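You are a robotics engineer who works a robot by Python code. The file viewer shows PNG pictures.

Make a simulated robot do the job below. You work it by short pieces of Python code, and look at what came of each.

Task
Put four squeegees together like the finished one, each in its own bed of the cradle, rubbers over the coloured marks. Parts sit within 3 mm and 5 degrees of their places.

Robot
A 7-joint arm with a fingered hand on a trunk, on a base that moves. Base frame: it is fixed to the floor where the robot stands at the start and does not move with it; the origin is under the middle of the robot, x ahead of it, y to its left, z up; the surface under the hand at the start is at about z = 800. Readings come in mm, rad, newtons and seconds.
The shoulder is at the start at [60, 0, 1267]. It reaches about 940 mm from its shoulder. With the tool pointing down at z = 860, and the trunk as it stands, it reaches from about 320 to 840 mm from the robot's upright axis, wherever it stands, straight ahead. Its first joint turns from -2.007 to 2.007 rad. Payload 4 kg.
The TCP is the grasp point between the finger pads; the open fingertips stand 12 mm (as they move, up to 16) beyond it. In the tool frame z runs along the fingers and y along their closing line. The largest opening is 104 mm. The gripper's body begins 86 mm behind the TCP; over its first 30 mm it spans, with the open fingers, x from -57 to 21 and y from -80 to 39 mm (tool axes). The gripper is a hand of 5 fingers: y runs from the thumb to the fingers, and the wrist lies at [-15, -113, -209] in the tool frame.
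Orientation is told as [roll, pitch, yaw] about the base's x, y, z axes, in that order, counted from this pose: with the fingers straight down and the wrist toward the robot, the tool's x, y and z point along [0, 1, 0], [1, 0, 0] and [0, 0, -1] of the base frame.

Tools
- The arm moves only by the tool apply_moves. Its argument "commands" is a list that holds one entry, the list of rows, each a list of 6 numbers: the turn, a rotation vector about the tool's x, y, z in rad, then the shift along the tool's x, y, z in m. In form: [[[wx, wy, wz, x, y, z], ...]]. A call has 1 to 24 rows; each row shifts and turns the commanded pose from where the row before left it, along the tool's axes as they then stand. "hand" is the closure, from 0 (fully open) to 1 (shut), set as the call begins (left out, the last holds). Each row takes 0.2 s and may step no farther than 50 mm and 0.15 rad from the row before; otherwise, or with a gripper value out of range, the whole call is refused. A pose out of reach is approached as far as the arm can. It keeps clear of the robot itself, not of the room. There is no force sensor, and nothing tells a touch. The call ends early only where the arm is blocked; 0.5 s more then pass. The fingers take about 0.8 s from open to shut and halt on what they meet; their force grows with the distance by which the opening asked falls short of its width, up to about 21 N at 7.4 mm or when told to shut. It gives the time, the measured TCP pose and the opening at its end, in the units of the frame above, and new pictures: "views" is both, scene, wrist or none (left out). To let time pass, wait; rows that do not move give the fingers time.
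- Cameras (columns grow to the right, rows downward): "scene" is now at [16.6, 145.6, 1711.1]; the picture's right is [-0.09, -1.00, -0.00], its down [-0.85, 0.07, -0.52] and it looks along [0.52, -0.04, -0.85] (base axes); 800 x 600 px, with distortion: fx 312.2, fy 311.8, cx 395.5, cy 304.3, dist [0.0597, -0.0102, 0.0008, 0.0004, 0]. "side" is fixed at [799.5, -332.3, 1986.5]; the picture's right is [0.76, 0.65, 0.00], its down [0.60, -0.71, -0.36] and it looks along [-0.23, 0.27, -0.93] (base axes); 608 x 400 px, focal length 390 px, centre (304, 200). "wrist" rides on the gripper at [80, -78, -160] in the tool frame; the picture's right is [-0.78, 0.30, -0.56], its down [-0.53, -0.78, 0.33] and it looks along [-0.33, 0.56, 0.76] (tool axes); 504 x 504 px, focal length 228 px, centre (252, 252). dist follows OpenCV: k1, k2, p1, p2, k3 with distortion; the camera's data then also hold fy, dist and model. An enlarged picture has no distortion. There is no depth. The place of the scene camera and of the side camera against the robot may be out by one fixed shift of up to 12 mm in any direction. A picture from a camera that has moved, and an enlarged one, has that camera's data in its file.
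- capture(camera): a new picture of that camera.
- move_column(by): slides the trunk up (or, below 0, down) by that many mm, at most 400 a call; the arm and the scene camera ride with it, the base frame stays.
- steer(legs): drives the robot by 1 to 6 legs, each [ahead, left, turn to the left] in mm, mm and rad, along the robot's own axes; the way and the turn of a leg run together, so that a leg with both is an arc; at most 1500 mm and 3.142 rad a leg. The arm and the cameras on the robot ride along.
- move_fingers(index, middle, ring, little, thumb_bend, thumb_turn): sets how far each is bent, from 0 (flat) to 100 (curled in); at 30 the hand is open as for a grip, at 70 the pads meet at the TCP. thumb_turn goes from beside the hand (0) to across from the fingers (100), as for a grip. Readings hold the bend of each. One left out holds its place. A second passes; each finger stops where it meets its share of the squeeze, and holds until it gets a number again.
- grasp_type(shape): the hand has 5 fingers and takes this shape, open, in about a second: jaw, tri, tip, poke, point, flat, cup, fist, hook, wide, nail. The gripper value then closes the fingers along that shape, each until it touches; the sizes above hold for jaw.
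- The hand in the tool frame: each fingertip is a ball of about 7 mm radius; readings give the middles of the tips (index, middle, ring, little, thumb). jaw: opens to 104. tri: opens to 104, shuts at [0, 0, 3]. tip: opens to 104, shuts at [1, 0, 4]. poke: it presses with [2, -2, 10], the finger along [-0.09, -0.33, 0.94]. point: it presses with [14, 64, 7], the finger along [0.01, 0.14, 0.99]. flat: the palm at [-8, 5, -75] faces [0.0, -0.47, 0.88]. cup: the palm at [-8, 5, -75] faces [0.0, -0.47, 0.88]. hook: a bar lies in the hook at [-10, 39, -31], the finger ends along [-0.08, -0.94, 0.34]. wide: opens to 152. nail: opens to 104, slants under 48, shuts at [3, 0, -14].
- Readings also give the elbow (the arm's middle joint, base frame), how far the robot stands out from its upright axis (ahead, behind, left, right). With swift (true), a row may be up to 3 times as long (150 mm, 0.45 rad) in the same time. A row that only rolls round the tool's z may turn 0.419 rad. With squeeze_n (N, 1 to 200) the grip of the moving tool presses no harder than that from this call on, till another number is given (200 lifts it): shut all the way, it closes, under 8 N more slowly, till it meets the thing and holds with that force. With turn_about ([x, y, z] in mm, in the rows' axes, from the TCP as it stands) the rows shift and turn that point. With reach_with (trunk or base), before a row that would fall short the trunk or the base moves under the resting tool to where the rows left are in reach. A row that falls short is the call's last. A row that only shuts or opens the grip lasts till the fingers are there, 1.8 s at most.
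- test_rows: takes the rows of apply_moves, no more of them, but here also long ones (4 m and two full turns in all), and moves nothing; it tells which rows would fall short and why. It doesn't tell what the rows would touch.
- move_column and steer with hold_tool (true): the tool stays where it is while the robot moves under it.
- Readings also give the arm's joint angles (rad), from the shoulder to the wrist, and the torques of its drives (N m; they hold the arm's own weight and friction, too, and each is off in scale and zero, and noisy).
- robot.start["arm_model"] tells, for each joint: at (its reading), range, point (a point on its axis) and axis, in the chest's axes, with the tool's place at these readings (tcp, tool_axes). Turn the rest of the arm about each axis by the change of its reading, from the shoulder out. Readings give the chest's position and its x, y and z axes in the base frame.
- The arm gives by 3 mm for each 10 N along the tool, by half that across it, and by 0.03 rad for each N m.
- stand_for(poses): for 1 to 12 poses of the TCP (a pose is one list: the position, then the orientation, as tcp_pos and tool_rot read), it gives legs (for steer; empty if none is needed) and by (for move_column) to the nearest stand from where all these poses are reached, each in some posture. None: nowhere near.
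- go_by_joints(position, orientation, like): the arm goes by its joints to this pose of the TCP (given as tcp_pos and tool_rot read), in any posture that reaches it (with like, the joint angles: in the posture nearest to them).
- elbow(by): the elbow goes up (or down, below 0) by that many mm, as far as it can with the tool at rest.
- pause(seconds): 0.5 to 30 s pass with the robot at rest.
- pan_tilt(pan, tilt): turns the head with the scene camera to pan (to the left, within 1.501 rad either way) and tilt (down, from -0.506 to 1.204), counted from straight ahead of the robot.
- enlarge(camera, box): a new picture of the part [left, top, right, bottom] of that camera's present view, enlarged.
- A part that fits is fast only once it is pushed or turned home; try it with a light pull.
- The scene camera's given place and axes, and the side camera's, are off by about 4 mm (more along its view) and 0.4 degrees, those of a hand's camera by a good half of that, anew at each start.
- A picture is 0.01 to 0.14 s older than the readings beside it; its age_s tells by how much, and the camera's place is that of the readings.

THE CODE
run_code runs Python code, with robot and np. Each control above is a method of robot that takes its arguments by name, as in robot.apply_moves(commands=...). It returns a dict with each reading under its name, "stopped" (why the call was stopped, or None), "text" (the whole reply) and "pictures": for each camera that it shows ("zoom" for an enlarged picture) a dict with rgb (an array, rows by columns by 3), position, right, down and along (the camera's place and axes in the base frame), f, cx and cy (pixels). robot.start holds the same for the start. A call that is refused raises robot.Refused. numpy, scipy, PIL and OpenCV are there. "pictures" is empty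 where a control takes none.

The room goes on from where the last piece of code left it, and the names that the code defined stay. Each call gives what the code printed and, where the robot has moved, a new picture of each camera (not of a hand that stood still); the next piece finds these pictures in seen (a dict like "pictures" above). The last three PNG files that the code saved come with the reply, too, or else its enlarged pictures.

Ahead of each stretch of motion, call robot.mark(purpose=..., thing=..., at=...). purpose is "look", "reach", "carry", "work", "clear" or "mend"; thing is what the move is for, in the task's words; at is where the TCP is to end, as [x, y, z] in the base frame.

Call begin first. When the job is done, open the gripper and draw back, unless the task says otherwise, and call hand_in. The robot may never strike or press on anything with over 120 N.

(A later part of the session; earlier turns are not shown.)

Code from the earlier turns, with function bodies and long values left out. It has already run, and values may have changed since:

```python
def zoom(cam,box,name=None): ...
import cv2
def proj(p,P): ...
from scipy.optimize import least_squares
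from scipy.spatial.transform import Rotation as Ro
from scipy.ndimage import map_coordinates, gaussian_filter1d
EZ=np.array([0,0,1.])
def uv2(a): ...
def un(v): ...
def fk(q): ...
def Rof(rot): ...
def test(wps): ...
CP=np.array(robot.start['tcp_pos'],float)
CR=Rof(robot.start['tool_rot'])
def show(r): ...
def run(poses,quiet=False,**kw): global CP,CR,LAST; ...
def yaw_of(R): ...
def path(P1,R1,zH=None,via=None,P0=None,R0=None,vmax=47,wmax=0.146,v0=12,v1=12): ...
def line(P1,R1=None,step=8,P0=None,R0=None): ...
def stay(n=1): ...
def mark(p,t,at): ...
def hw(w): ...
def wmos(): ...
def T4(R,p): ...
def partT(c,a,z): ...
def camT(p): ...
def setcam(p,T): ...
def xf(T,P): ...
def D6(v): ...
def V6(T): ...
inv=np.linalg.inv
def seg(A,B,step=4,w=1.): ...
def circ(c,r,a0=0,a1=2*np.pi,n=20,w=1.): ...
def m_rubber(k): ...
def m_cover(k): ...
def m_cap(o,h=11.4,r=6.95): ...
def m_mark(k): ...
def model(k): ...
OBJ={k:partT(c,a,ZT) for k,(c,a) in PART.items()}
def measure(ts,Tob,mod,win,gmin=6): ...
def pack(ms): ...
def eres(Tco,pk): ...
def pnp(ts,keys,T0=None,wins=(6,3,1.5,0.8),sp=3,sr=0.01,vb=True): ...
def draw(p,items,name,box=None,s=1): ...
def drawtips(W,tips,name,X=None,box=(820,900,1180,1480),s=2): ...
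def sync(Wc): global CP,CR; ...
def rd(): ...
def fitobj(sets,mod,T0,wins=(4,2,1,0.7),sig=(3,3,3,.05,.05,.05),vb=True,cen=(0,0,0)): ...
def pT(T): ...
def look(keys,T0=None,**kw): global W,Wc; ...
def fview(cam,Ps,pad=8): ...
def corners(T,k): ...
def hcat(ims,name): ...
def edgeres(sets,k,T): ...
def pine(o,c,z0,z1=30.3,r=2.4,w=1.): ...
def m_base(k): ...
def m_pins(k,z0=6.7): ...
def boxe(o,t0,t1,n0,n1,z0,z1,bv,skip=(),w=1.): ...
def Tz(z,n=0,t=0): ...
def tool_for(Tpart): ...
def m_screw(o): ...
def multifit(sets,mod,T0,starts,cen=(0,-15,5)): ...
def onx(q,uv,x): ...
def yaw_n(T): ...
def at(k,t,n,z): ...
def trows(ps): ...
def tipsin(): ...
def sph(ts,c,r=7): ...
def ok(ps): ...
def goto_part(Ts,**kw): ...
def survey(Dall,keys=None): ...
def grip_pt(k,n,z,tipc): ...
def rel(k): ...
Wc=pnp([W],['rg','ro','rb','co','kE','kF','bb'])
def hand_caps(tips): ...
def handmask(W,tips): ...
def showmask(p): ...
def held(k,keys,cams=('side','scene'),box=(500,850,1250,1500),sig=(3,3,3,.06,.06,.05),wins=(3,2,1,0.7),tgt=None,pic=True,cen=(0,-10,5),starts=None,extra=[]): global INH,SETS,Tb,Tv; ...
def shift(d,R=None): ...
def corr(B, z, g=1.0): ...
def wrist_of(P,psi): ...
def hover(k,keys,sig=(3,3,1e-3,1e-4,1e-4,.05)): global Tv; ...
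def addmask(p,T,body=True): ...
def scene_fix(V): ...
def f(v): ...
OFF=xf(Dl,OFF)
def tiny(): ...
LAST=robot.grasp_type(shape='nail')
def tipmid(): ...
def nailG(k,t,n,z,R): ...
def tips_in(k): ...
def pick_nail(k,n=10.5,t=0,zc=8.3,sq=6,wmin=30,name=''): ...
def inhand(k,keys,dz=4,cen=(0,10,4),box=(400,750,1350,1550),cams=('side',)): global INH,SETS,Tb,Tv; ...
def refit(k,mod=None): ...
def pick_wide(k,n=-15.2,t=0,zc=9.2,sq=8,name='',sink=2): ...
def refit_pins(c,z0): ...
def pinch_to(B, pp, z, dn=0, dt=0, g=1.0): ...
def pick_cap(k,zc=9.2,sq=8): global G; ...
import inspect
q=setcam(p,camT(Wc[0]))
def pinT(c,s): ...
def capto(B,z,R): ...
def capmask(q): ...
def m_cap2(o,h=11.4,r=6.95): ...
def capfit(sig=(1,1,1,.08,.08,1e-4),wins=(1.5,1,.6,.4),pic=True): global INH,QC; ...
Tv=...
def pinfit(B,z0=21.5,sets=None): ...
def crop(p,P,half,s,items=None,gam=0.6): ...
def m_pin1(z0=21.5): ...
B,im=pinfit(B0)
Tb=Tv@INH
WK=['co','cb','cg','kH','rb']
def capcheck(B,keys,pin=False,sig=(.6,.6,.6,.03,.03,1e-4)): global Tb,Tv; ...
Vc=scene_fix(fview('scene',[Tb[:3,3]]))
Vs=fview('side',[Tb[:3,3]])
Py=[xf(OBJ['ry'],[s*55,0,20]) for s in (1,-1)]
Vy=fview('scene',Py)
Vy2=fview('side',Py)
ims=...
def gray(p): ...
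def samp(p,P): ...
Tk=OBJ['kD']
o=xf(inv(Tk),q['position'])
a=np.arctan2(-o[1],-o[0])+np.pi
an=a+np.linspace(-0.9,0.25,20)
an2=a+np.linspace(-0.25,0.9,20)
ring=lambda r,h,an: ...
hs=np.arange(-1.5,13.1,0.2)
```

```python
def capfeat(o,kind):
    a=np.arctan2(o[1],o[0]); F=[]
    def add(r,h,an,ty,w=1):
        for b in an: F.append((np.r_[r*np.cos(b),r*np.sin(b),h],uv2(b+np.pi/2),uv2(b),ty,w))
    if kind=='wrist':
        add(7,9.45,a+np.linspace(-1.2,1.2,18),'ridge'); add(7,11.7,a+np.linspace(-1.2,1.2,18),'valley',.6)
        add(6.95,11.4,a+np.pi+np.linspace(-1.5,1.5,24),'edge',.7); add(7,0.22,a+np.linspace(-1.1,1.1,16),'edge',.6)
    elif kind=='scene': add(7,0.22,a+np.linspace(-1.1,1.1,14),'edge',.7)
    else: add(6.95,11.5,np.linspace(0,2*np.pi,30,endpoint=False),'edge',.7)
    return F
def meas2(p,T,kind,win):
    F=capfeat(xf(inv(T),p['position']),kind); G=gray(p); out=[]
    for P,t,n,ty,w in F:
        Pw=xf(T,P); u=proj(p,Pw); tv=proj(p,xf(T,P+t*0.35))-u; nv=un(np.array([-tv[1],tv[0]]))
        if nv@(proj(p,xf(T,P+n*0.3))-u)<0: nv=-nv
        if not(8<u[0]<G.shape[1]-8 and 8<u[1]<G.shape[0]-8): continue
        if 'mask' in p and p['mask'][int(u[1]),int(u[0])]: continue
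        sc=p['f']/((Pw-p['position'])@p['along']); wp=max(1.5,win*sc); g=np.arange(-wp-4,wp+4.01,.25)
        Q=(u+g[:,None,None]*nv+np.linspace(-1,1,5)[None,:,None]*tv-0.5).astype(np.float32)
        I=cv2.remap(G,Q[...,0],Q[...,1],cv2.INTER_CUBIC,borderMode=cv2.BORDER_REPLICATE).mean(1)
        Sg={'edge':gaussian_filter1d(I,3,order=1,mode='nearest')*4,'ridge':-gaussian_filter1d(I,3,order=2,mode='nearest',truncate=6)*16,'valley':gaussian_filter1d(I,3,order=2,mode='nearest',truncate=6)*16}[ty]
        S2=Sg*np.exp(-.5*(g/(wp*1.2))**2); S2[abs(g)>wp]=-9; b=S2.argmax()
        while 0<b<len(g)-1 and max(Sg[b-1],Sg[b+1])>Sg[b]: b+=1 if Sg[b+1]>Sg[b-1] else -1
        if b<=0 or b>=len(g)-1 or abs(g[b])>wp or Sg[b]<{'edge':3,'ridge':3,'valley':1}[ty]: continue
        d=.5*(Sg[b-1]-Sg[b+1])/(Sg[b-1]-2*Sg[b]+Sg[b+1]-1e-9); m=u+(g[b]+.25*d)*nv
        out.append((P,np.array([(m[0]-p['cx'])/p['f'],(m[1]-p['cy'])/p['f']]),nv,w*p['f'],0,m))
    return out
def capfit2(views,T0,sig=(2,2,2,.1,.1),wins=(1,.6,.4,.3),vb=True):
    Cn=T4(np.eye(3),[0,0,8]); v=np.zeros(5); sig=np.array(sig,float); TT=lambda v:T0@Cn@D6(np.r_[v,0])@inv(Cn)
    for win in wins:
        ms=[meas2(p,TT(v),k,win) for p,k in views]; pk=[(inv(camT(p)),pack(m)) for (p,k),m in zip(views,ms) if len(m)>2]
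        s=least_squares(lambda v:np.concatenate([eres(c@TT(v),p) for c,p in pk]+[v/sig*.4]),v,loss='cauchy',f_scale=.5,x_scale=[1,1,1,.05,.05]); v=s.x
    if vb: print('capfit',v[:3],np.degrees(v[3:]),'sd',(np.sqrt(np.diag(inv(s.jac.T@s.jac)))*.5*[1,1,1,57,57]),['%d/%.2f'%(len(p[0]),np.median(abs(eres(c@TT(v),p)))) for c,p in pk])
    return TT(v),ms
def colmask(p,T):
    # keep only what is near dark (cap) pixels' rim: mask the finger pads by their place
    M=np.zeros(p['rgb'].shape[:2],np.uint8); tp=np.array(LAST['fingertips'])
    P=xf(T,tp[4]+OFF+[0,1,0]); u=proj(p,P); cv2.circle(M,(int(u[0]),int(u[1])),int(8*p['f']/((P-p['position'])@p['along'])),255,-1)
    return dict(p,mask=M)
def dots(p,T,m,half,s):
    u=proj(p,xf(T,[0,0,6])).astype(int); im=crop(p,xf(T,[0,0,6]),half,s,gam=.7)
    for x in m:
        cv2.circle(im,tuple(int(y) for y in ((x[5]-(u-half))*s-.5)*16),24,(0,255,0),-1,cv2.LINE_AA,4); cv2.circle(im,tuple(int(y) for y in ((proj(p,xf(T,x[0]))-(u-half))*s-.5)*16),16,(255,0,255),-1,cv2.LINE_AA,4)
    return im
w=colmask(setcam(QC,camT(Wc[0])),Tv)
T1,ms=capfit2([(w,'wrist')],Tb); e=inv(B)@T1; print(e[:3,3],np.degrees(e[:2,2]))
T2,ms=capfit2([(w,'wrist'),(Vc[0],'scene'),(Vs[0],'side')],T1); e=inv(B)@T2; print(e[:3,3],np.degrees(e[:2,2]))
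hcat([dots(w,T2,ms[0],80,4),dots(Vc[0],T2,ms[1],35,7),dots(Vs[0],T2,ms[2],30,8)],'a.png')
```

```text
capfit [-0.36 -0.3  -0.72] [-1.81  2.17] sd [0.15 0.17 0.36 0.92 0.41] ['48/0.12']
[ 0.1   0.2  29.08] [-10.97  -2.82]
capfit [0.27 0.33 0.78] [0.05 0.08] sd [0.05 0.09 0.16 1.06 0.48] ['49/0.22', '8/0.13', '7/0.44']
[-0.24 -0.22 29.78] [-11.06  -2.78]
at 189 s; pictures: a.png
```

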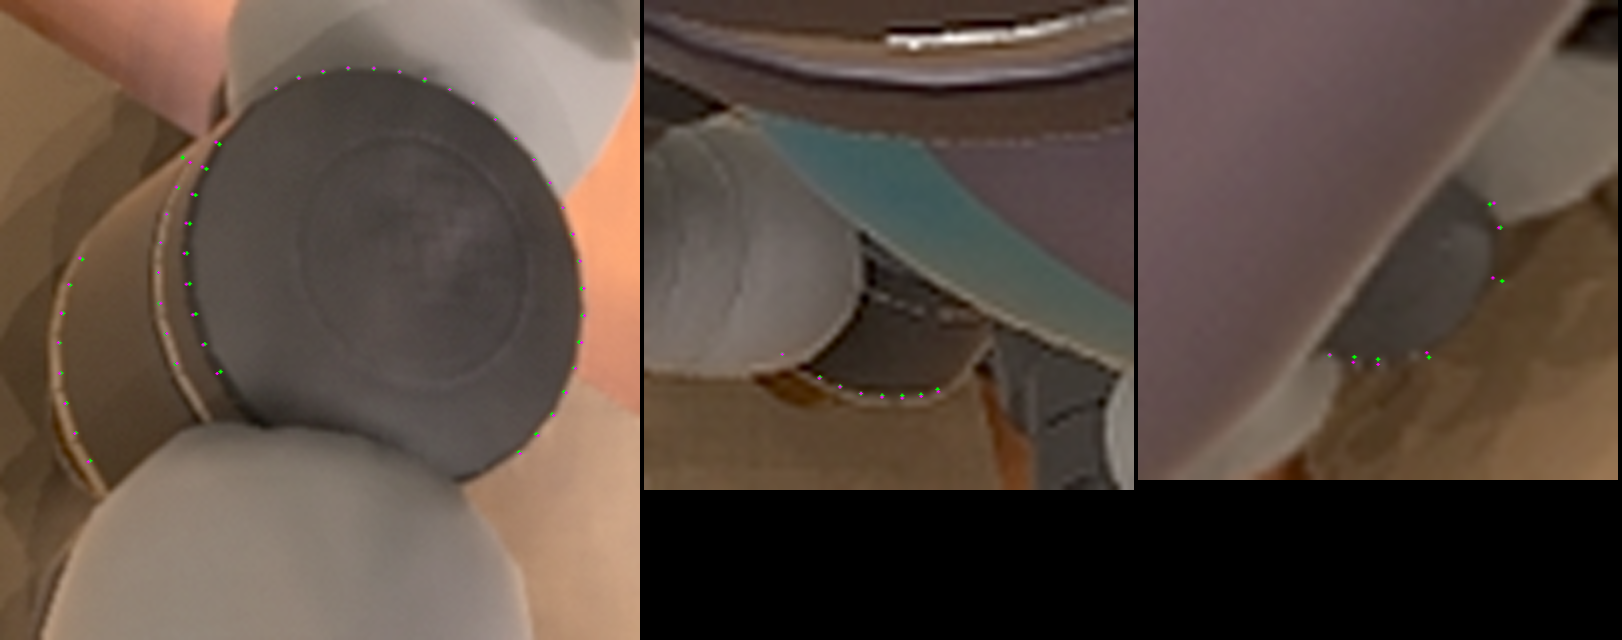

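```python
Bn=B.copy(); Bn[:3,3]=xf(B,[140,0,0])
Vn=fview('side',[xf(Bn,[0,0,26])]); Vm=scene_fix(fview('scene',[xf(Bn,[0,0,26])]))
def m_pinonly(o): return [s for s in pine(o,[0,0],21.5) if s[0][2]>21.6]
for nm,sets in (('side',[Vn]),('scene',[Vm]),('both',[Vn,Vm])):
    T=fitobj(sets,m_pinonly,Bn,wins=(1,.7,.5),sig=(2,2,1e-3,1e-4,1e-4,1e-4)); print(nm,(inv(Bn)@T)[:3,3])
hcat([crop(Vn[0],xf(Bn,[0,0,26]),22,12,[(Bn,m_pin1())],gam=.8),crop(Vm[0],xf(Bn,[0,0,26]),22,12,[(Bn,m_pin1())],gam=.8),crop(Wc[0],xf(OBJ['bb'],[-55,0,24]),66,4,[(OBJ['bb'],m_pins('b',14.2))],gam=.8)],'a.png')
print(OFF)
```

```text
pnp dv [ 0.39 -0.47  0.09] [-0.03  0.02 -0.01] s1:24/0.1 s2:7/1.4 cb:114/0.1 cg:75/0.3 rg:138/0.1 ro:80/1.2 kB:34/0.2 kC:34/0.2 kE:34/0.2 rb:51/0.1
fit dv [0.55 0.83 0.  ] [-0.  0.  0.] sd [0.59 0.56 0.  ] [0.01 0.01 0.01] ['12/0.2']
side [0.55 0.83 0.  ]
fit dv [0.5  0.58 0.  ] [-0. -0. -0.] sd [0.61 0.84 0.  ] [0.01 0.01 0.01] ['11/0.5']
scene [0.5  0.58 0.  ]
fit dv [0.49 0.71 0.  ] [-0. -0.  0.] sd [0.39 0.53 0.  ] [0.01 0.01 0.01] ['12/0.3', '11/0.5']
both [0.49 0.71 0.  ]
[0.36 0.38 0.  ]
at 189 s; pictures: a.png
```

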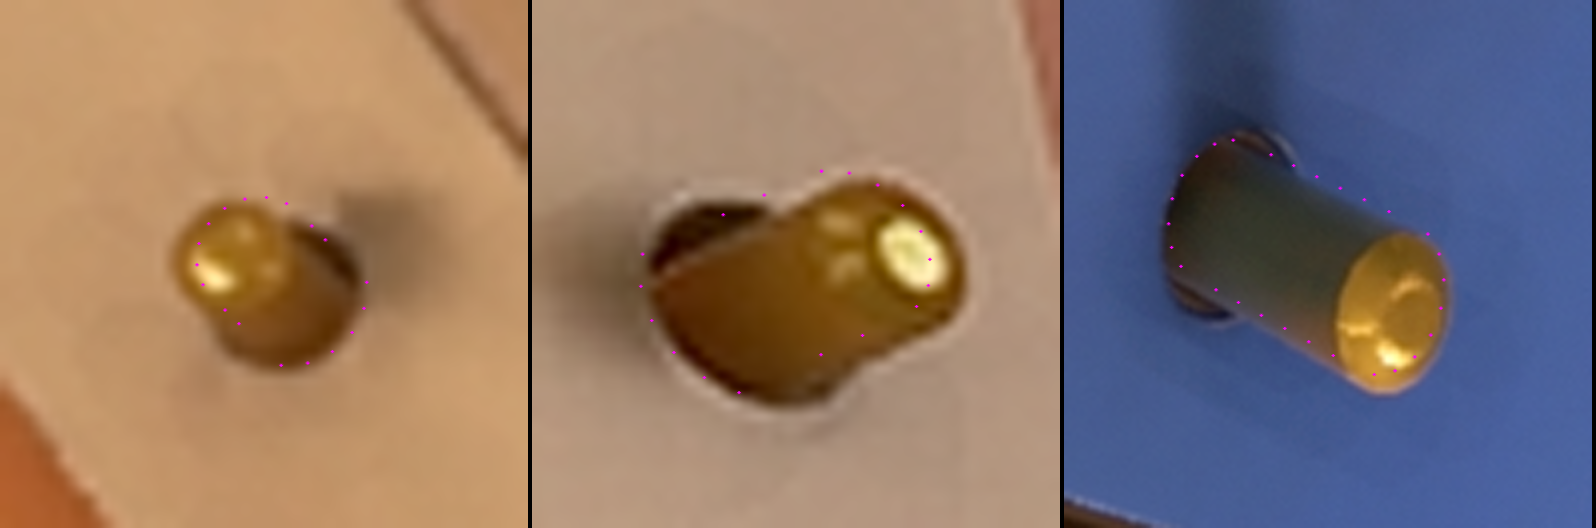

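```python
B[:3,3]=xf(B,[0.5,0.5,0])
Tb=T2.copy(); Tb[:3,3]=0.6*T2[:3,3]+0.4*T1[:3,3]; INH=inv(Tv)@Tb
def upright(B,z,g=1.,gl=1.,n=2,dt=0,dn=0):
    # turn the held cap upright about its mouth and bring the mouth onto the pin's axis at height z
    ax=Tb[:3,2]; wv=np.cross(ax,EZ); wv=un(wv)*np.arcsin(np.linalg.norm(wv))*gl
    P0=Tb[:3,3]; P1=P0+corr(B,z,g)+B[:3,:3]@[dt,dn,0]; out=[]
    for i in range(1,n+1):
        Rw=Ro.from_rotvec(wv*i/n).as_matrix(); out.append((P0+(P1-P0)*i/n+Rw@(CP-P0),Rw@CR))
    return out
def capcheck(B,keys,sig=(1.5,1.5,2,.08,.08),cams=('scene',),wins=(1.5,1,.6,.4,.3)):
    global Tv,Tb,INH,QC
    Tv=look(keys); sync(Wc); QC=colmask(setcam(zoom('wrist',[205,245,289,329]),camT(Wc[0])),Tv); T0=Tv@INH
    T1,ms=capfit2([(QC,'wrist')],T0,sig=sig,wins=wins); T=T1; ims=[dots(QC,T,ms[0],110,3)]
    e=inv(B)@T1; print('wrist only',e[:3,3].round(2),np.degrees(e[:2,2]).round(1))
    if 'scene' in cams:
        V=scene_fix(fview('scene',[T[:3,3]]))[0]; T,ms=capfit2([(QC,'wrist'),(V,'scene')],T1,sig=(.6,.6,.6,.05,.05),wins=(.8,.5,.3)); ims.append(dots(V,T,ms[1],35,7))
    Tb=T; INH=inv(Tv)@Tb; e=inv(B)@Tb
    print('cap rel pin',e[:3,3].round(2),'lean t,n',np.degrees(e[:2,2]).round(1),'in tool',INH[:3,3].round(1),np.degrees(-INH[:2,2]).round(1),'tips',LAST['fingertips'][::4])
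    ims.append(crop(fview('side',[Tb[:3,3]])[0],Tb[:3,3],35,6,[(Tb,m_cap2)],gam=.8)); hcat(ims,'a.png'); return e
mark('mend','cap',capto(B,28.5,CR))
r=run(upright(B,28.6,n=3)); print(r['joint torques'])
e=capcheck(B,WK)
```

```text
t 189.7 tcp [571.1, -344.9, 827.6] rot [ 11.12   2.58 -99.81] w 6.9 stop None | meas-cmd [ 0.83 -1.67 -0.84] [ 0.1  -0.23  0.32]
[1.88, -11.48, -5.69, 0.34, 0.2, -0.41, 0.09]
pnp dv [ 1.06  4.04 -0.13] [ 0.24 -0.08 -0.01] co:51/0.1 cb:128/0.1 kH:34/0.3 rb:134/0.3
tool vis [ 571.17 -343.85  827.52] yaw -99.96 tilt [  0.58 -11.33] vis-read [-1.77  2.66 -0.97] [-0.19 -0.1   0.14]
capfit [-0.14 -0.16 -1.06] [0.18 0.96] sd [0.14 0.18 0.41 1.12 0.5 ] ['46/0.13']
wrist only [-0.73  0.64 26.63] [-0.8  0.1]
pnp dv [ 0.35 -0.75  0.06] [-0.04  0.02 -0.01] s1:24/0.2 cb:114/0.1 cg:75/0.3 rg:138/0.1 rr:19/0.6 ro:60/1.0 kB:34/0.2 kC:34/0.2 kE:34/0.1 rb:26/0.2
capfit [-0.   -0.   -0.01] [ 0.02 -0.  ] sd [0.11 0.15 0.33 1.08 0.49] ['46/0.13', '4/0.60']
cap rel pin [-0.73  0.64 26.62] lean t,n [-0.8  0.1] in tool [ 2.7 -0.5 -6.3] [-11.8   2.4] tips [[3.7, 10.9, -12.7], [3.4, -12.8, -16.2]]
at 190 s; pictures: scene, wrist, side, a.png
```

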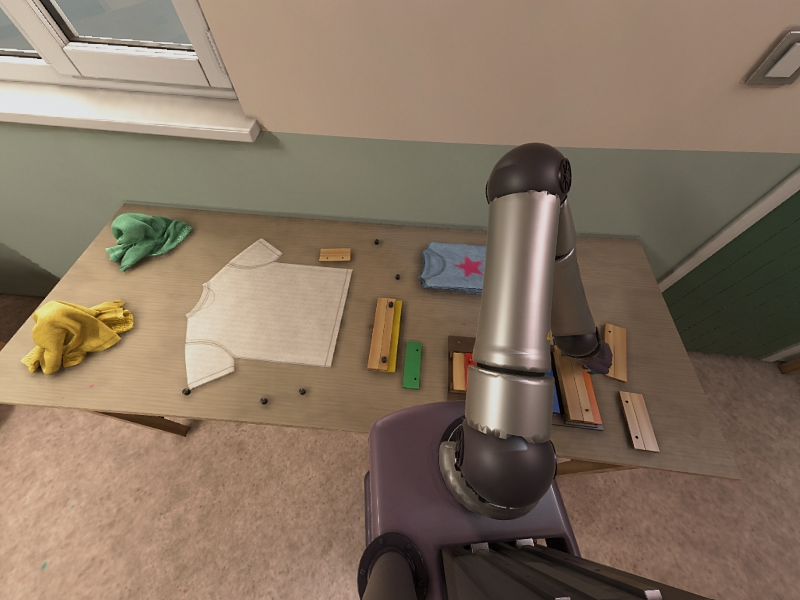

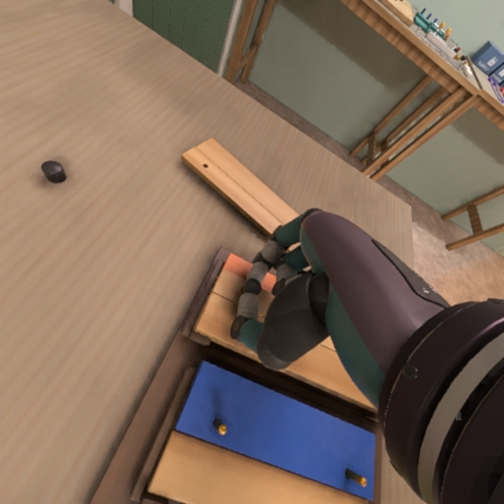

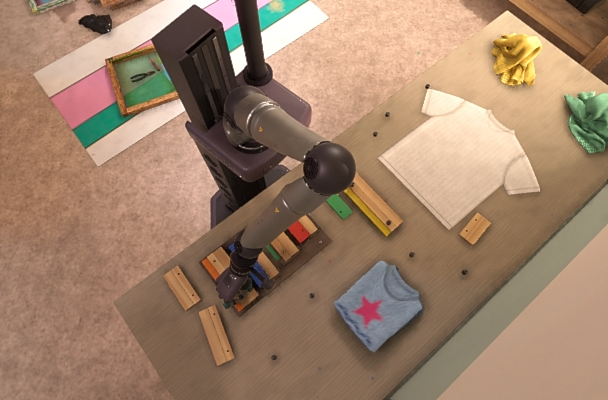

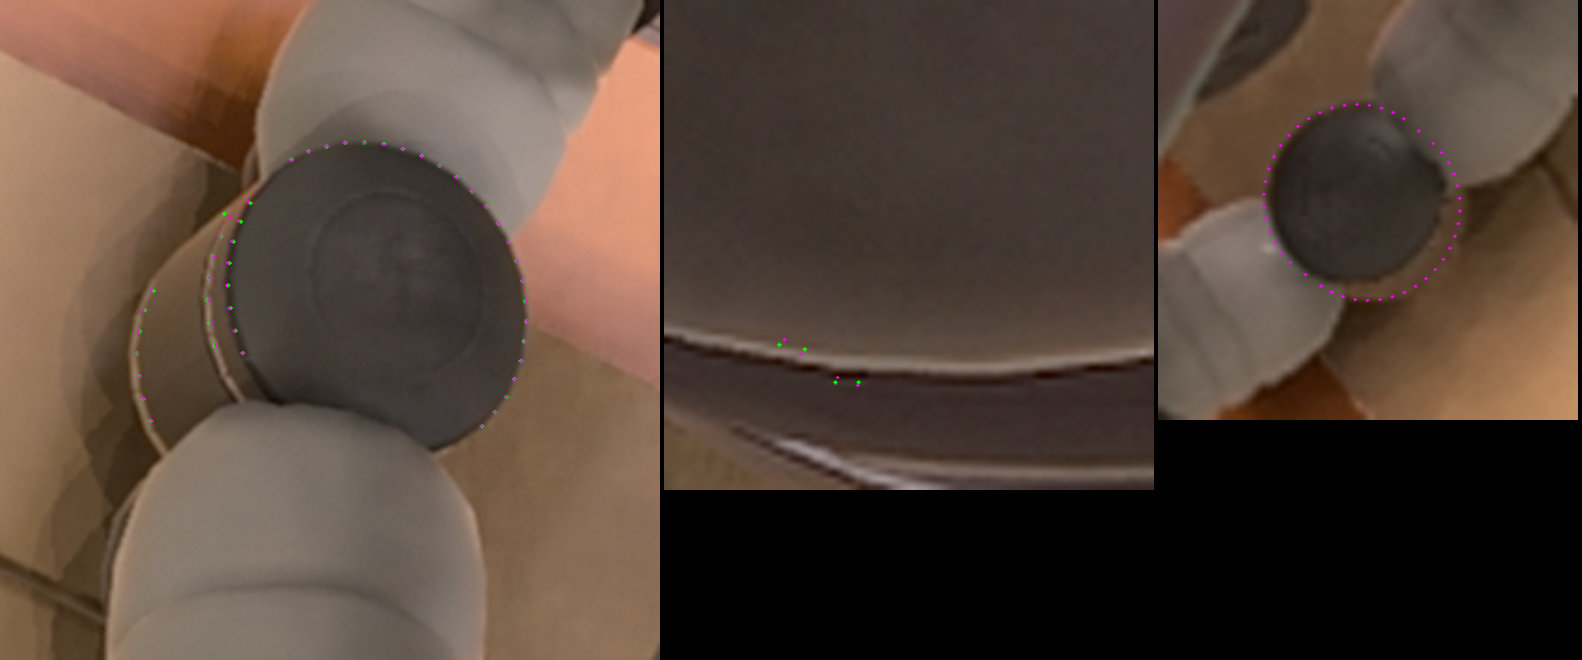

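```python
mark('work','cap',CP+[0,0,-6])
d=corr(B,20.8,0.3); r=run([shift(d*0.1),shift(d*0.55),shift(d)],hand=1,squeeze_n=18); print(r['joint torques'])
def capcheck(B,keys,sig=(1.5,1.5,2,.08,.08),cams=('side',),wins=(1.5,1,.6,.4,.3)):
    global Tv,Tb,INH,QC
    Tv=look(keys); sync(Wc); QC=colmask(setcam(zoom('wrist',[205,245,289,329]),camT(Wc[0])),Tv); T0=Tv@INH
    T1,ms=capfit2([(QC,'wrist')],T0,sig=sig,wins=wins,vb=False); T=T1; views=[(QC,'wrist')]
    e=inv(B)@T1; print('wrist only',e[:3,3].round(2),np.degrees(e[:2,2]).round(1))
    for c in cams:
        V=fview(c,[T[:3,3]]); views.append(((scene_fix(V) if c=='scene' else V)[0],c))
    if cams: T,ms=capfit2(views,T1,sig=(.6,.6,.6,.05,.05),wins=(.8,.5,.3))
    Tb=T; INH=inv(Tv)@Tb; e=inv(B)@Tb
    print('cap rel pin',e[:3,3].round(2),'lean t,n',np.degrees(e[:2,2]).round(1),'in tool',INH[:3,3].round(1),np.degrees(-INH[:2,2]).round(1),'tips',LAST['fingertips'][::4])
    hcat([dots(p,T,m,*((110,2.5) if k=='wrist' else (35,7))) for (p,k),m in zip(views,ms)],'a.png'); return e
e=capcheck(B,WK)
```

```text
t 190.6 tcp [571.1, -344.6, 823.2] rot [ 11.     2.52 -99.87] w 5.3 stop None | meas-cmd [ 0.11 -0.98  1.5 ] [-0.01  0.06  0.1 ]
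[1.62, -9.75, -2.54, 0.38, -0.11, -0.04, -0.04]
pnp dv [ 0.17  3.1  -0.96] [ 0.23 -0.09 -0.1 ] co:70/0.1 cb:128/0.1 kH:34/0.3 rb:136/0.4
tool vis [ 570.94 -343.43  823.47] yaw -100.03 tilt [  0.51 -11.36] vis-read [-0.44  2.43 -0.26] [-0.15 -0.07  0.21]
wrist only [-0.13  0.08 22.31] [ 0.5 -2.6]
capfit [0.19 0.2  0.54] [0.15 0.18] sd [0.09 0.11 0.28 0.96 0.39] ['47/0.15', '27/0.23']
cap rel pin [-0.25 -0.19 22.84] lean t,n [ 0.3 -2.4] in tool [ 2.6 -0.9 -6.6] [-10.7   4.9] tips [[4.4, 7.8, -13.6], [2.6, -13.0, -14.8]]
at 191 s; pictures: scene, wrist, side, a.png
```

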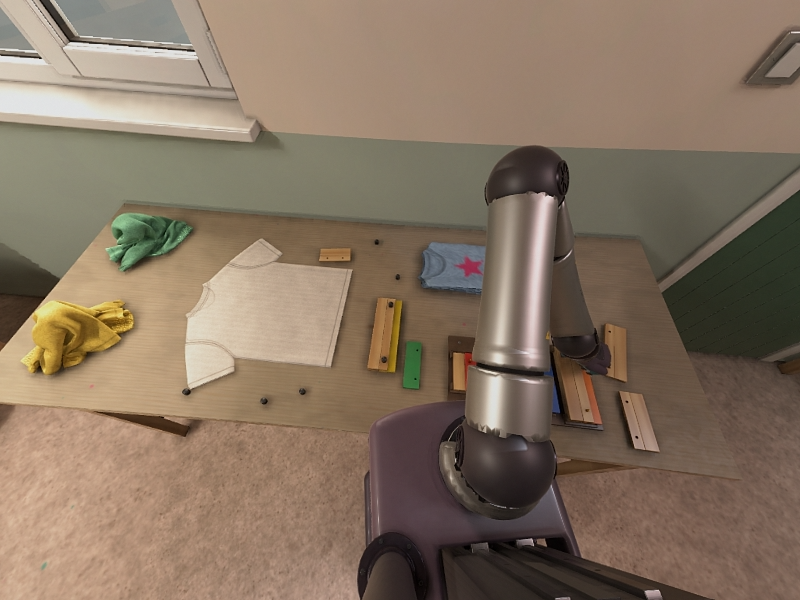

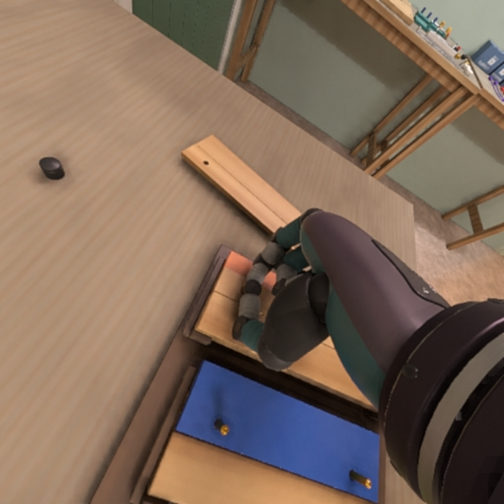

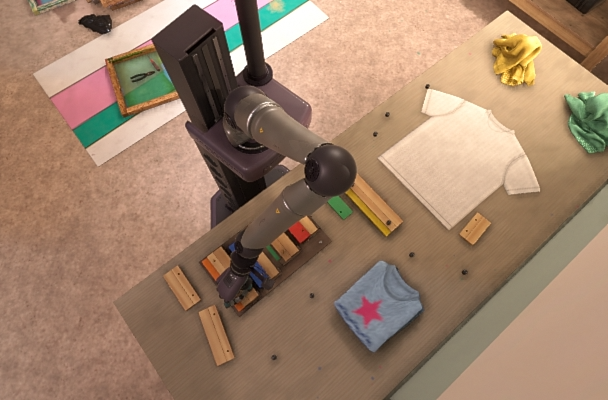

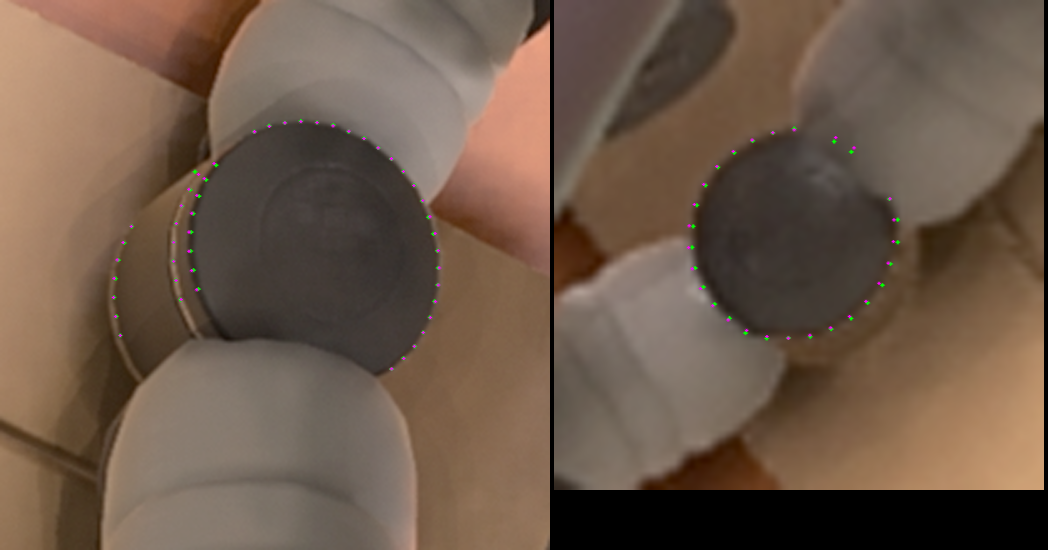

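```python
r=run([shift([0,0,-2]),shift([0,0,-4])]); print(r['joint torques'])
e=capcheck(B,WK)
```

```text
t 191.2 tcp [570.9, -344.5, 821.7] rot [ 11.12   2.46 -99.87] w 5.5 stop None | meas-cmd [-0.04 -1.07  2.23] [-0.02 -0.01  0.16]
[1.71, -7.91, -1.17, 2.48, -0.53, 0.38, -0.17]
pnp dv [1.91 3.64 0.4 ] [ 0.2  -0.02 -0.15] co:69/0.1 cb:130/0.1 kH:34/0.3 rb:135/0.3
tool vis [ 570.61 -343.54  822.76] yaw -100.04 tilt [  0.42 -11.47] vis-read [-2.83  2.01 -0.88] [-0.14  0.02  0.21]
wrist only [-0.04  0.24 22.2 ] [ 0.9 -3.6]
capfit [0.17 0.17 0.5 ] [0.12 0.21] sd [0.09 0.1  0.27 0.86 0.36] ['48/0.17', '29/0.30']
cap rel pin [-0.14 -0.   22.68] lean t,n [ 0.7 -3.5] in tool [ 2.9 -0.9 -7.1] [-10.5   6. ] tips [[3.3, 8.3, -14.0], [2.6, -13.0, -14.8]]
at 191 s; pictures: scene, wrist, side, a.png
```

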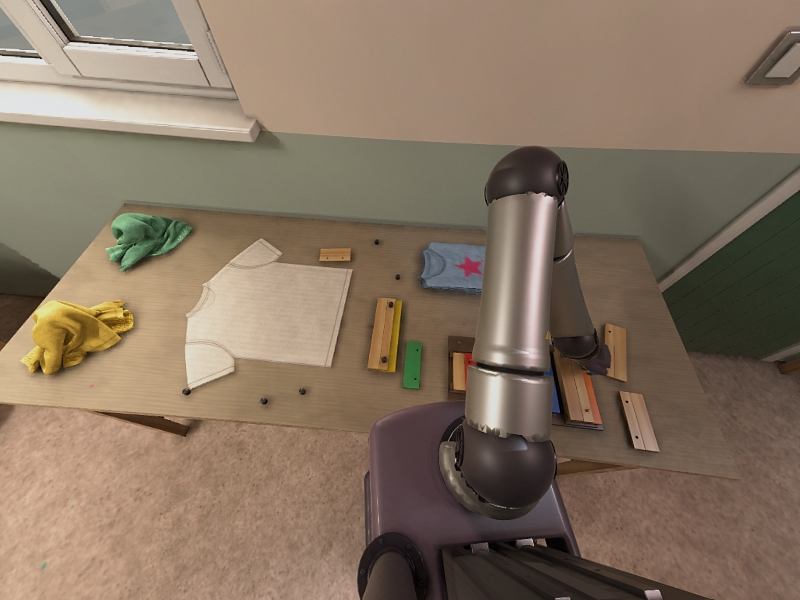

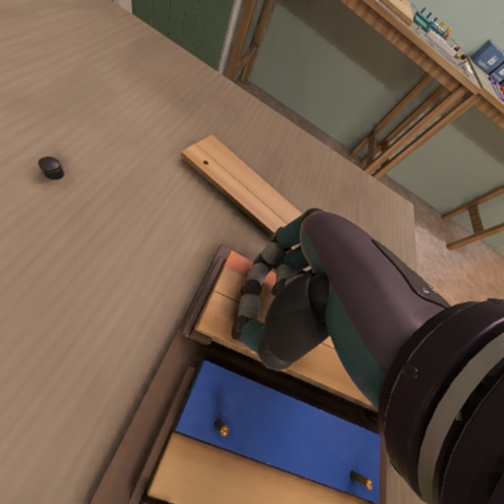

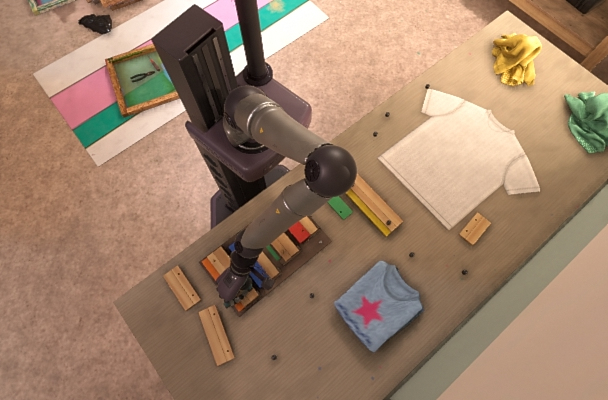

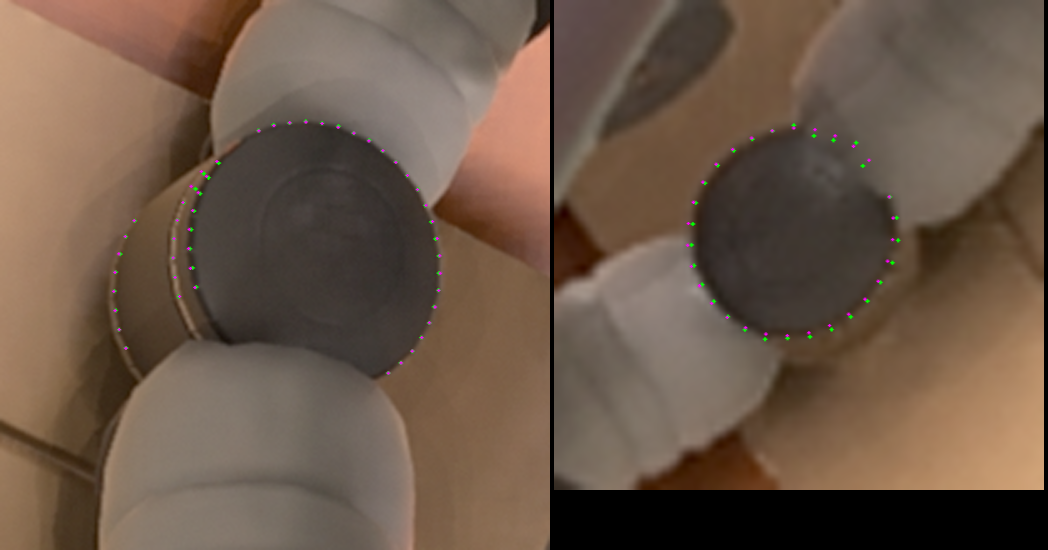

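```python
Tco0=OBJ['co'].copy()
mark('work','cap',CP+[0,0,3])
r=run([shift([0,0,4.5]),shift([0,0,8])]); print(r['joint torques'])
WK2=['cb','kH','rb']
e=capcheck(B,WK2)
T=fitobj([Wc,[addmask(p,Tv) for p in fview('side',corners(OBJ['co'],'co'))]],model('co'),OBJ['co'],wins=(2.5,1.5,.8),sig=(2,2,3,.03,.03,.02)); print('cover holes',xf(inv(Tco0)@T,[[-70,0,0],[70,0,0]]))
hcat([crop(Wc[0],xf(OBJ['co'],[-80,-5,8]),260,1.8,[(T,model('co'))],gam=.8)],'b.png')
```

```text
t 191.9 tcp [572.4, -344.5, 824.9] rot [ 11.     2.69 -99.87] w 4.6 stop None | meas-cmd [ 1.79 -0.96 -5.86] [0.31 0.17 0.19]
[0.82, -11.51, -5.17, 0.81, -0.04, -0.26, -0.04]
pnp dv [ 1.05  3.7  -0.42] [ 0.16 -0.06 -0.08] cb:130/0.1 kH:34/0.3 rb:135/0.3
tool vis [ 570.65 -343.03  825.14] yaw -100.02 tilt [  0.61 -11.34] vis-read [-1.72  2.75 -0.63] [-0.1  -0.04  0.15]
wrist only [ 0.18 -0.27 23.74] [-0.2 -2.4]
capfit [0.22 0.23 0.63] [0.22 0.2 ] sd [0.09 0.12 0.3  1.31 0.66] ['45/0.17', '27/0.29']
cap rel pin [ 0.04 -0.59 24.36] lean t,n [-0.4 -2.3] in tool [ 2.6 -1.  -6.4] [-11.4   4.8] tips [[2.8, 7.8, -12.8], [2.6, -13.0, -14.8]]
fit dv [-0.35 -0.49  0.24] [-0.19  0.14 -0.07] sd [0.45 0.41 1.13] [1.82 0.64 0.17] ['55/0.1', '85/0.1']
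cover holes [[-70.35  -0.41   0.41]
 [ 69.65  -0.58   0.06]]
at 192 s; pictures: scene, wrist, side, a.png, b.png
```

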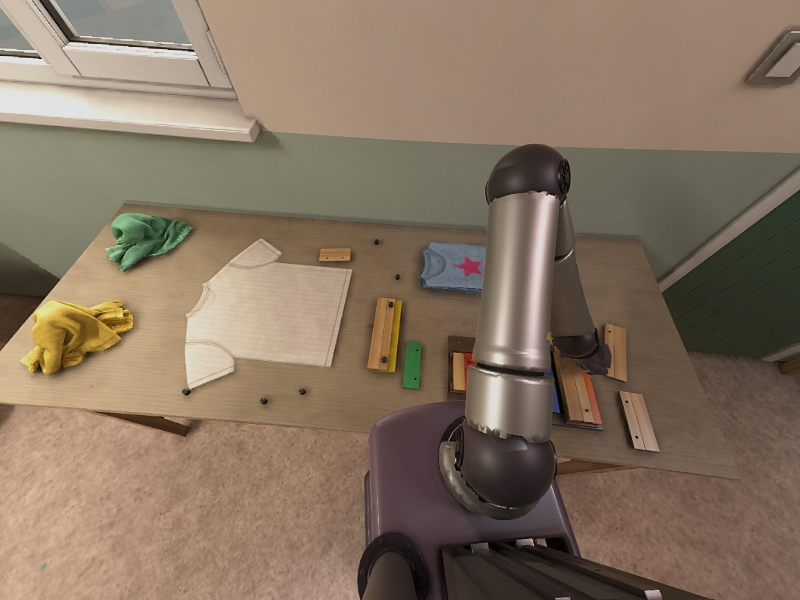

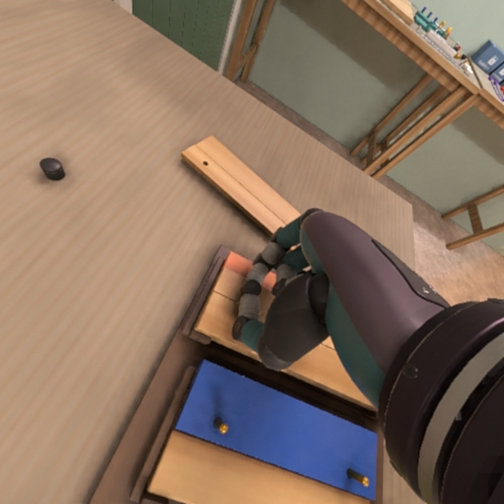

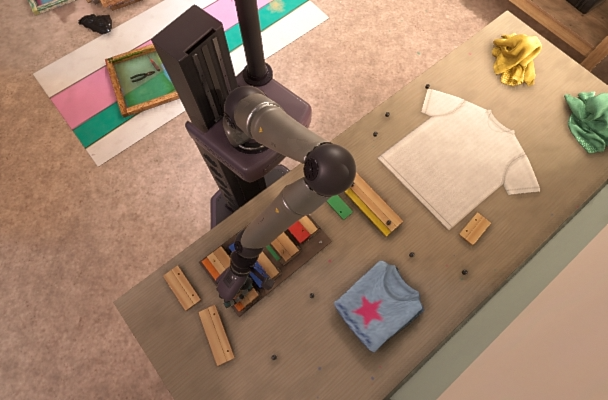

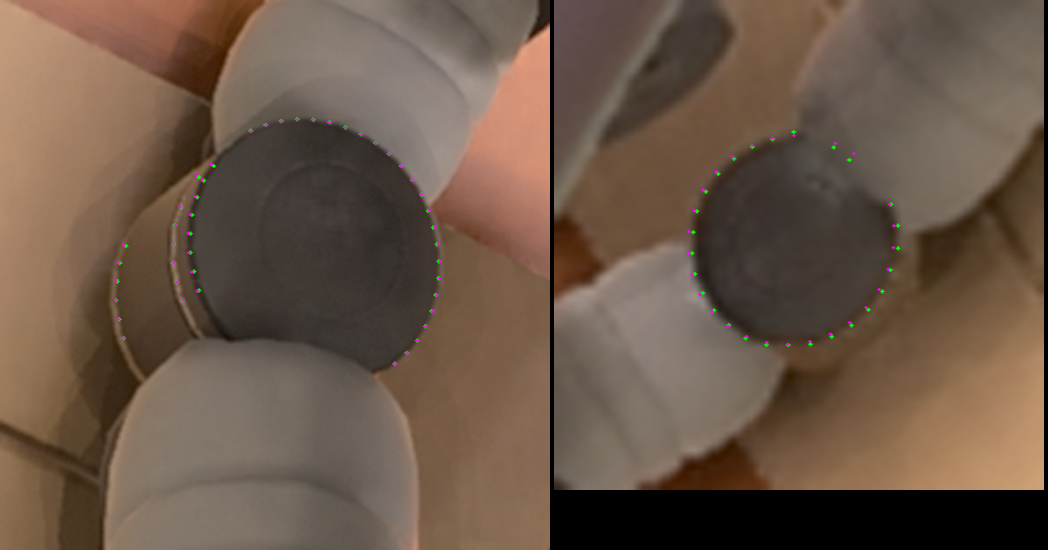

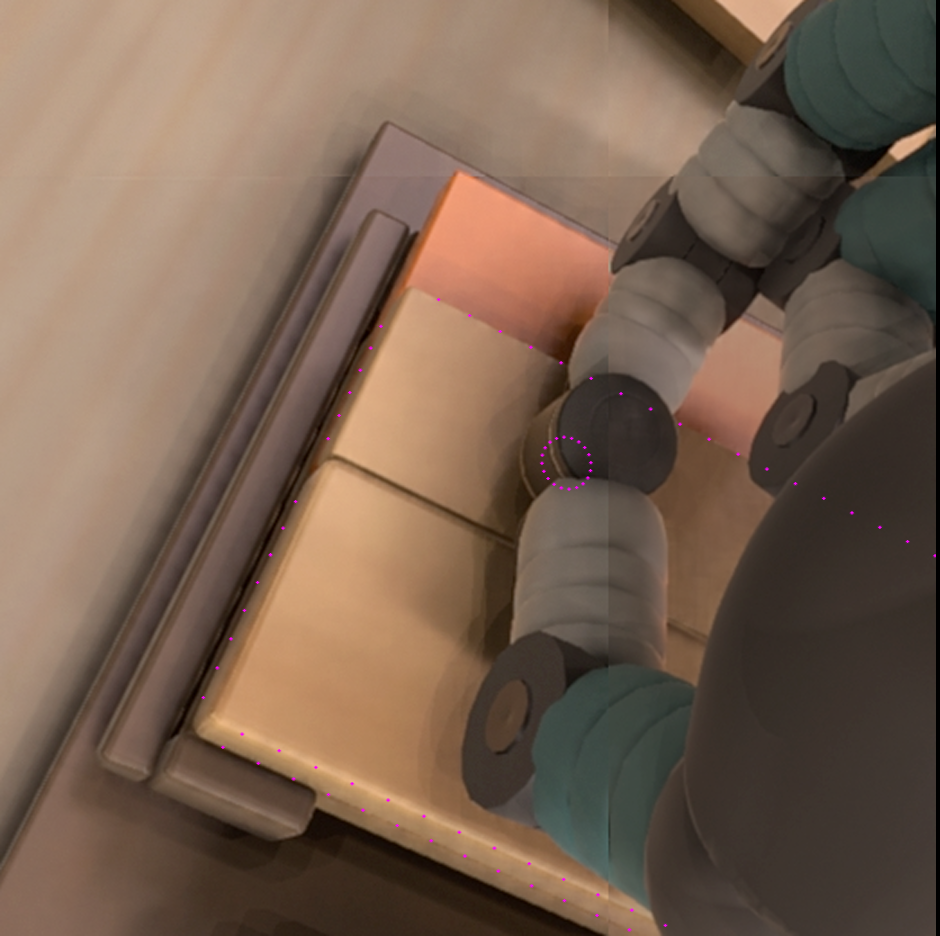

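```python
mark('mend','cap',CP+[0,0,2])
Tc=Tb.copy()
r=run([shift([0,0,0]),shift([0,0,1]),shift([0,0,2.5])],hand=hw(24)); print(r['fingertips'][::4])
Tv=look(WK); sync(Wc); T0=B@Tz(22.3); INH=inv(Tv)@T0
e=capcheck(B,WK,sig=(1,1,2,.05,.05))
print('tips rel pin',xf(inv(B)@Tv,np.array(LAST['fingertips'])[[0,4]]+OFF))
hcat([crop(Wc[0],xf(B,[0,0,26]),150,3,gam=.8)],'b.png')
```

```text
t 193.8 tcp [570.5, -344.0, 827.6] rot [ 11.06   2.58 -99.92] w 24.9 stop None | meas-cmd [-0.15 -0.97 -0.04] [0.   0.01 0.09]
[[2.1, 20.1, -13.5], [3.1, -21.0, -14.4]]
pnp dv [ 1.37  3.55 -0.56] [ 0.21 -0.11 -0.12] co:72/0.3 cb:128/0.1 kH:34/0.3 rb:136/0.3
tool vis [ 571.03 -342.68  828.63] yaw -100.02 tilt [  0.56 -11.3 ] vis-read [-1.76  2.51 -0.34] [-0.12 -0.07  0.23]
pnp dv [ 1.36  3.55 -0.57] [ 0.21 -0.11 -0.12] co:73/0.3 cb:128/0.1 kH:34/0.3 rb:137/0.4
tool vis [ 571.03 -342.68  828.63] yaw -100.02 tilt [  0.56 -11.3 ] vis-read [-1.76  2.51 -0.33] [-0.13 -0.07  0.23]
wrist only [ 0.    0.08 21.92] [-0.  -0.3]
capfit [-0.24 -0.4   0.92] [-0.36 -0.38] sd [0.09 0.14 0.32 0.57 0.46] ['69/0.24', '28/0.33']
cap rel pin [-0.19 -0.37 22.85] lean t,n [-0.4  0.1] in tool [ 1.5 -0.1 -1.5] [-11.4   2.4] tips [[2.1, 20.1, -13.5], [3.1, -21.0, -14.4]]
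tips rel pin [[  1.1   20.76  33.84]
 [  0.48 -20.26  36.72]]
at 194 s; pictures: scene, wrist, side, a.png, b.png
```

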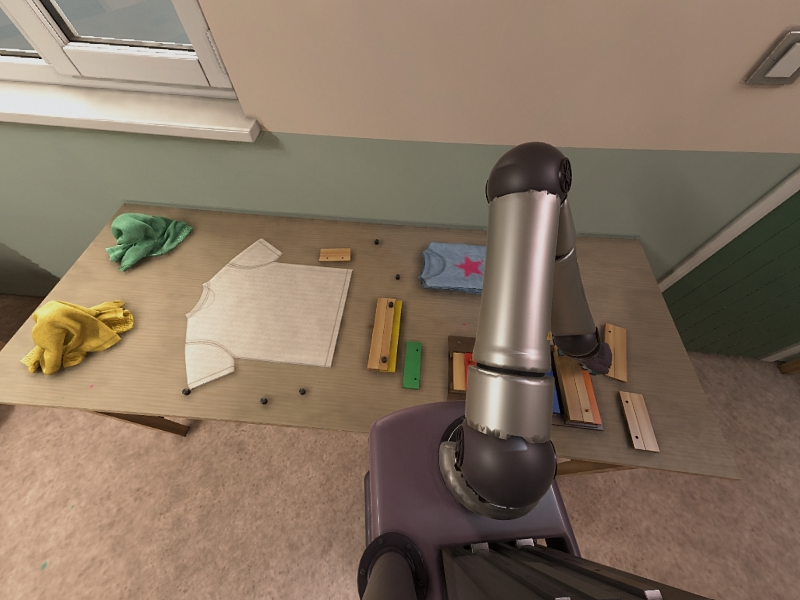

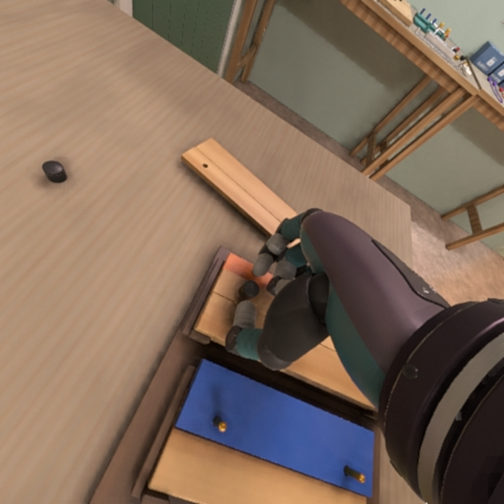

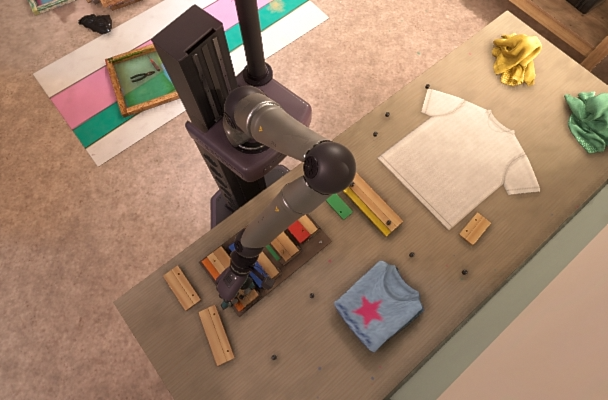

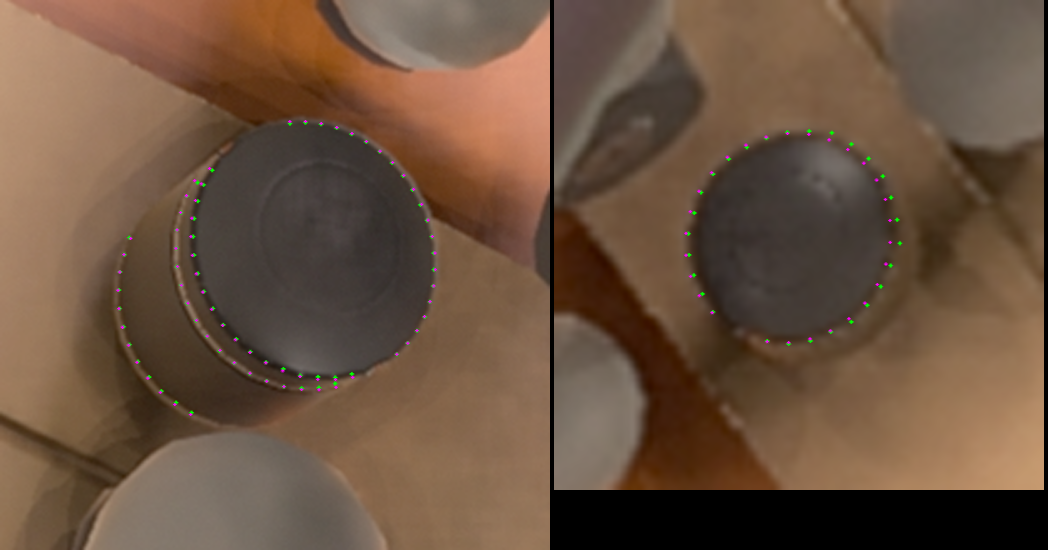

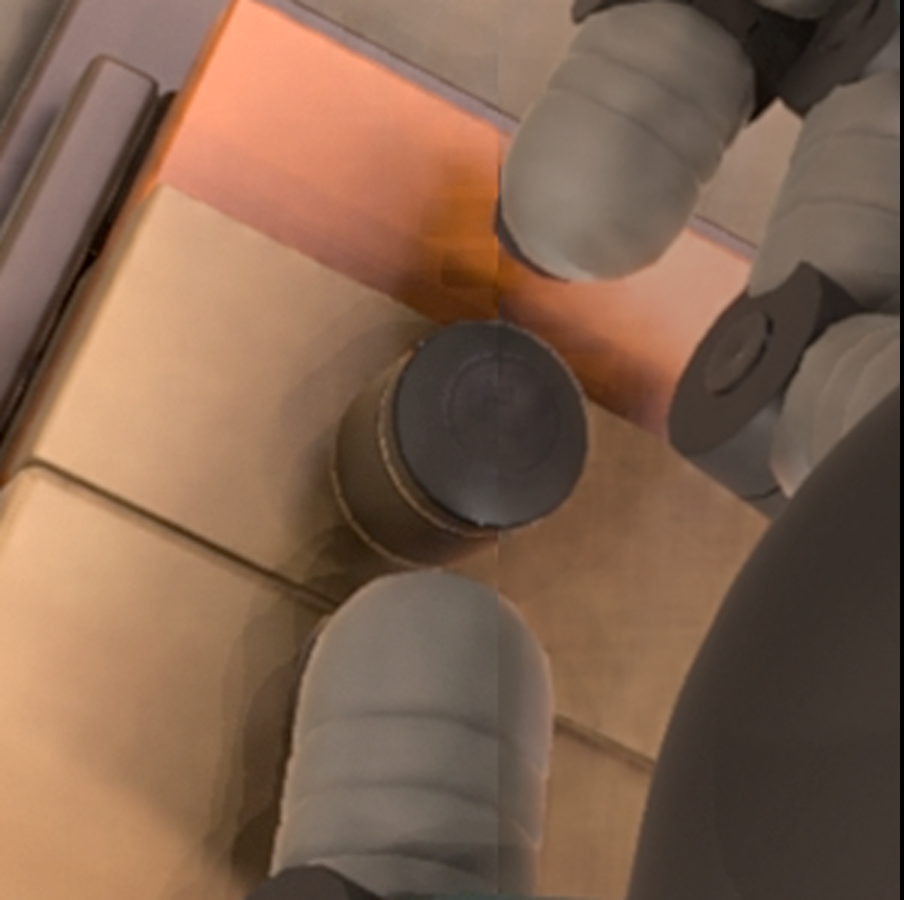

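```python
Rn=Ro.from_rotvec(B[:3,0]*np.radians(4.5)).as_matrix()@CR
PCc=np.array([3.3,-0.3,-14.3]); G=xf(B,[0,0,21.9+12.3])-Rn@PCc
mark('mend','cap',G)
r=run([(G,Rn)]); r=run(stay(),hand=1,squeeze_n=200); print(r['fingertips'][::4],r['joint torques'])
Tv=look(WK); sync(Wc); INH=inv(Tv)@B@Tz(21.9)
e=capcheck(B,WK,sig=(1,1,2,.05,.05))
print('tips rel pin',xf(inv(B)@Tv,np.array(LAST['fingertips'])[[0,4]]+OFF))
```

```text
t 194.5 tcp [571.7, -345.3, 827.5] rot [ 10.94  -1.89 -99.92] w 24.9 stop None | meas-cmd [ 0.36 -1.42  0.35] [0.1  0.05 0.09]
t 196.2 tcp [571.8, -345.2, 827.4] rot [ 10.83  -1.89 -99.92] w 7.9 stop None | meas-cmd [ 0.46 -1.32  0.25] [0.12 0.17 0.09]
[[4.9, 9.9, -12.9], [2.8, -13.5, -15.0]] [1.9, -11.45, -5.82, 0.35, 0.03, -0.33, 0.09]
pnp dv [ 1.64  2.66 -0.67] [ 0.19 -0.06 -0.12] co:67/0.3 cb:127/0.1 kH:34/0.3 rb:132/0.3
tool vis [ 571.59 -343.66  827.41] yaw -100.06 tilt [ -3.76 -10.48] vis-read [-1.87  1.8   0.14] [-0.12 -0.01  0.2 ]
pnp dv [ 1.65  2.66 -0.67] [ 0.19 -0.06 -0.12] co:69/0.3 cb:127/0.1 kH:34/0.3 rb:131/0.3
tool vis [ 571.59 -343.66  827.41] yaw -100.06 tilt [ -3.76 -10.49] vis-read [-1.87  1.8   0.15] [-0.12 -0.01  0.2 ]
wrist only [ 0.05 -0.35 22.13] [-0.6  0.3]
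capfit [-0.3  -0.4   0.98] [0.31 0.01] sd [0.09 0.18 0.31 1.45 0.79] ['38/0.23', '24/0.31']
cap rel pin [-0.27 -0.71 23.11] lean t,n [-0.6 -0.1] in tool [ 1.2 -1.1 -3.2] [-11.5  -1.8] tips [[4.9, 9.9, -12.9], [2.8, -13.5, -15.0]]
tips rel pin [[ -2.44  10.37  33.81]
 [  0.11 -13.06  34.7 ]]
at 196 s; pictures: scene, wrist, side, a.png
```

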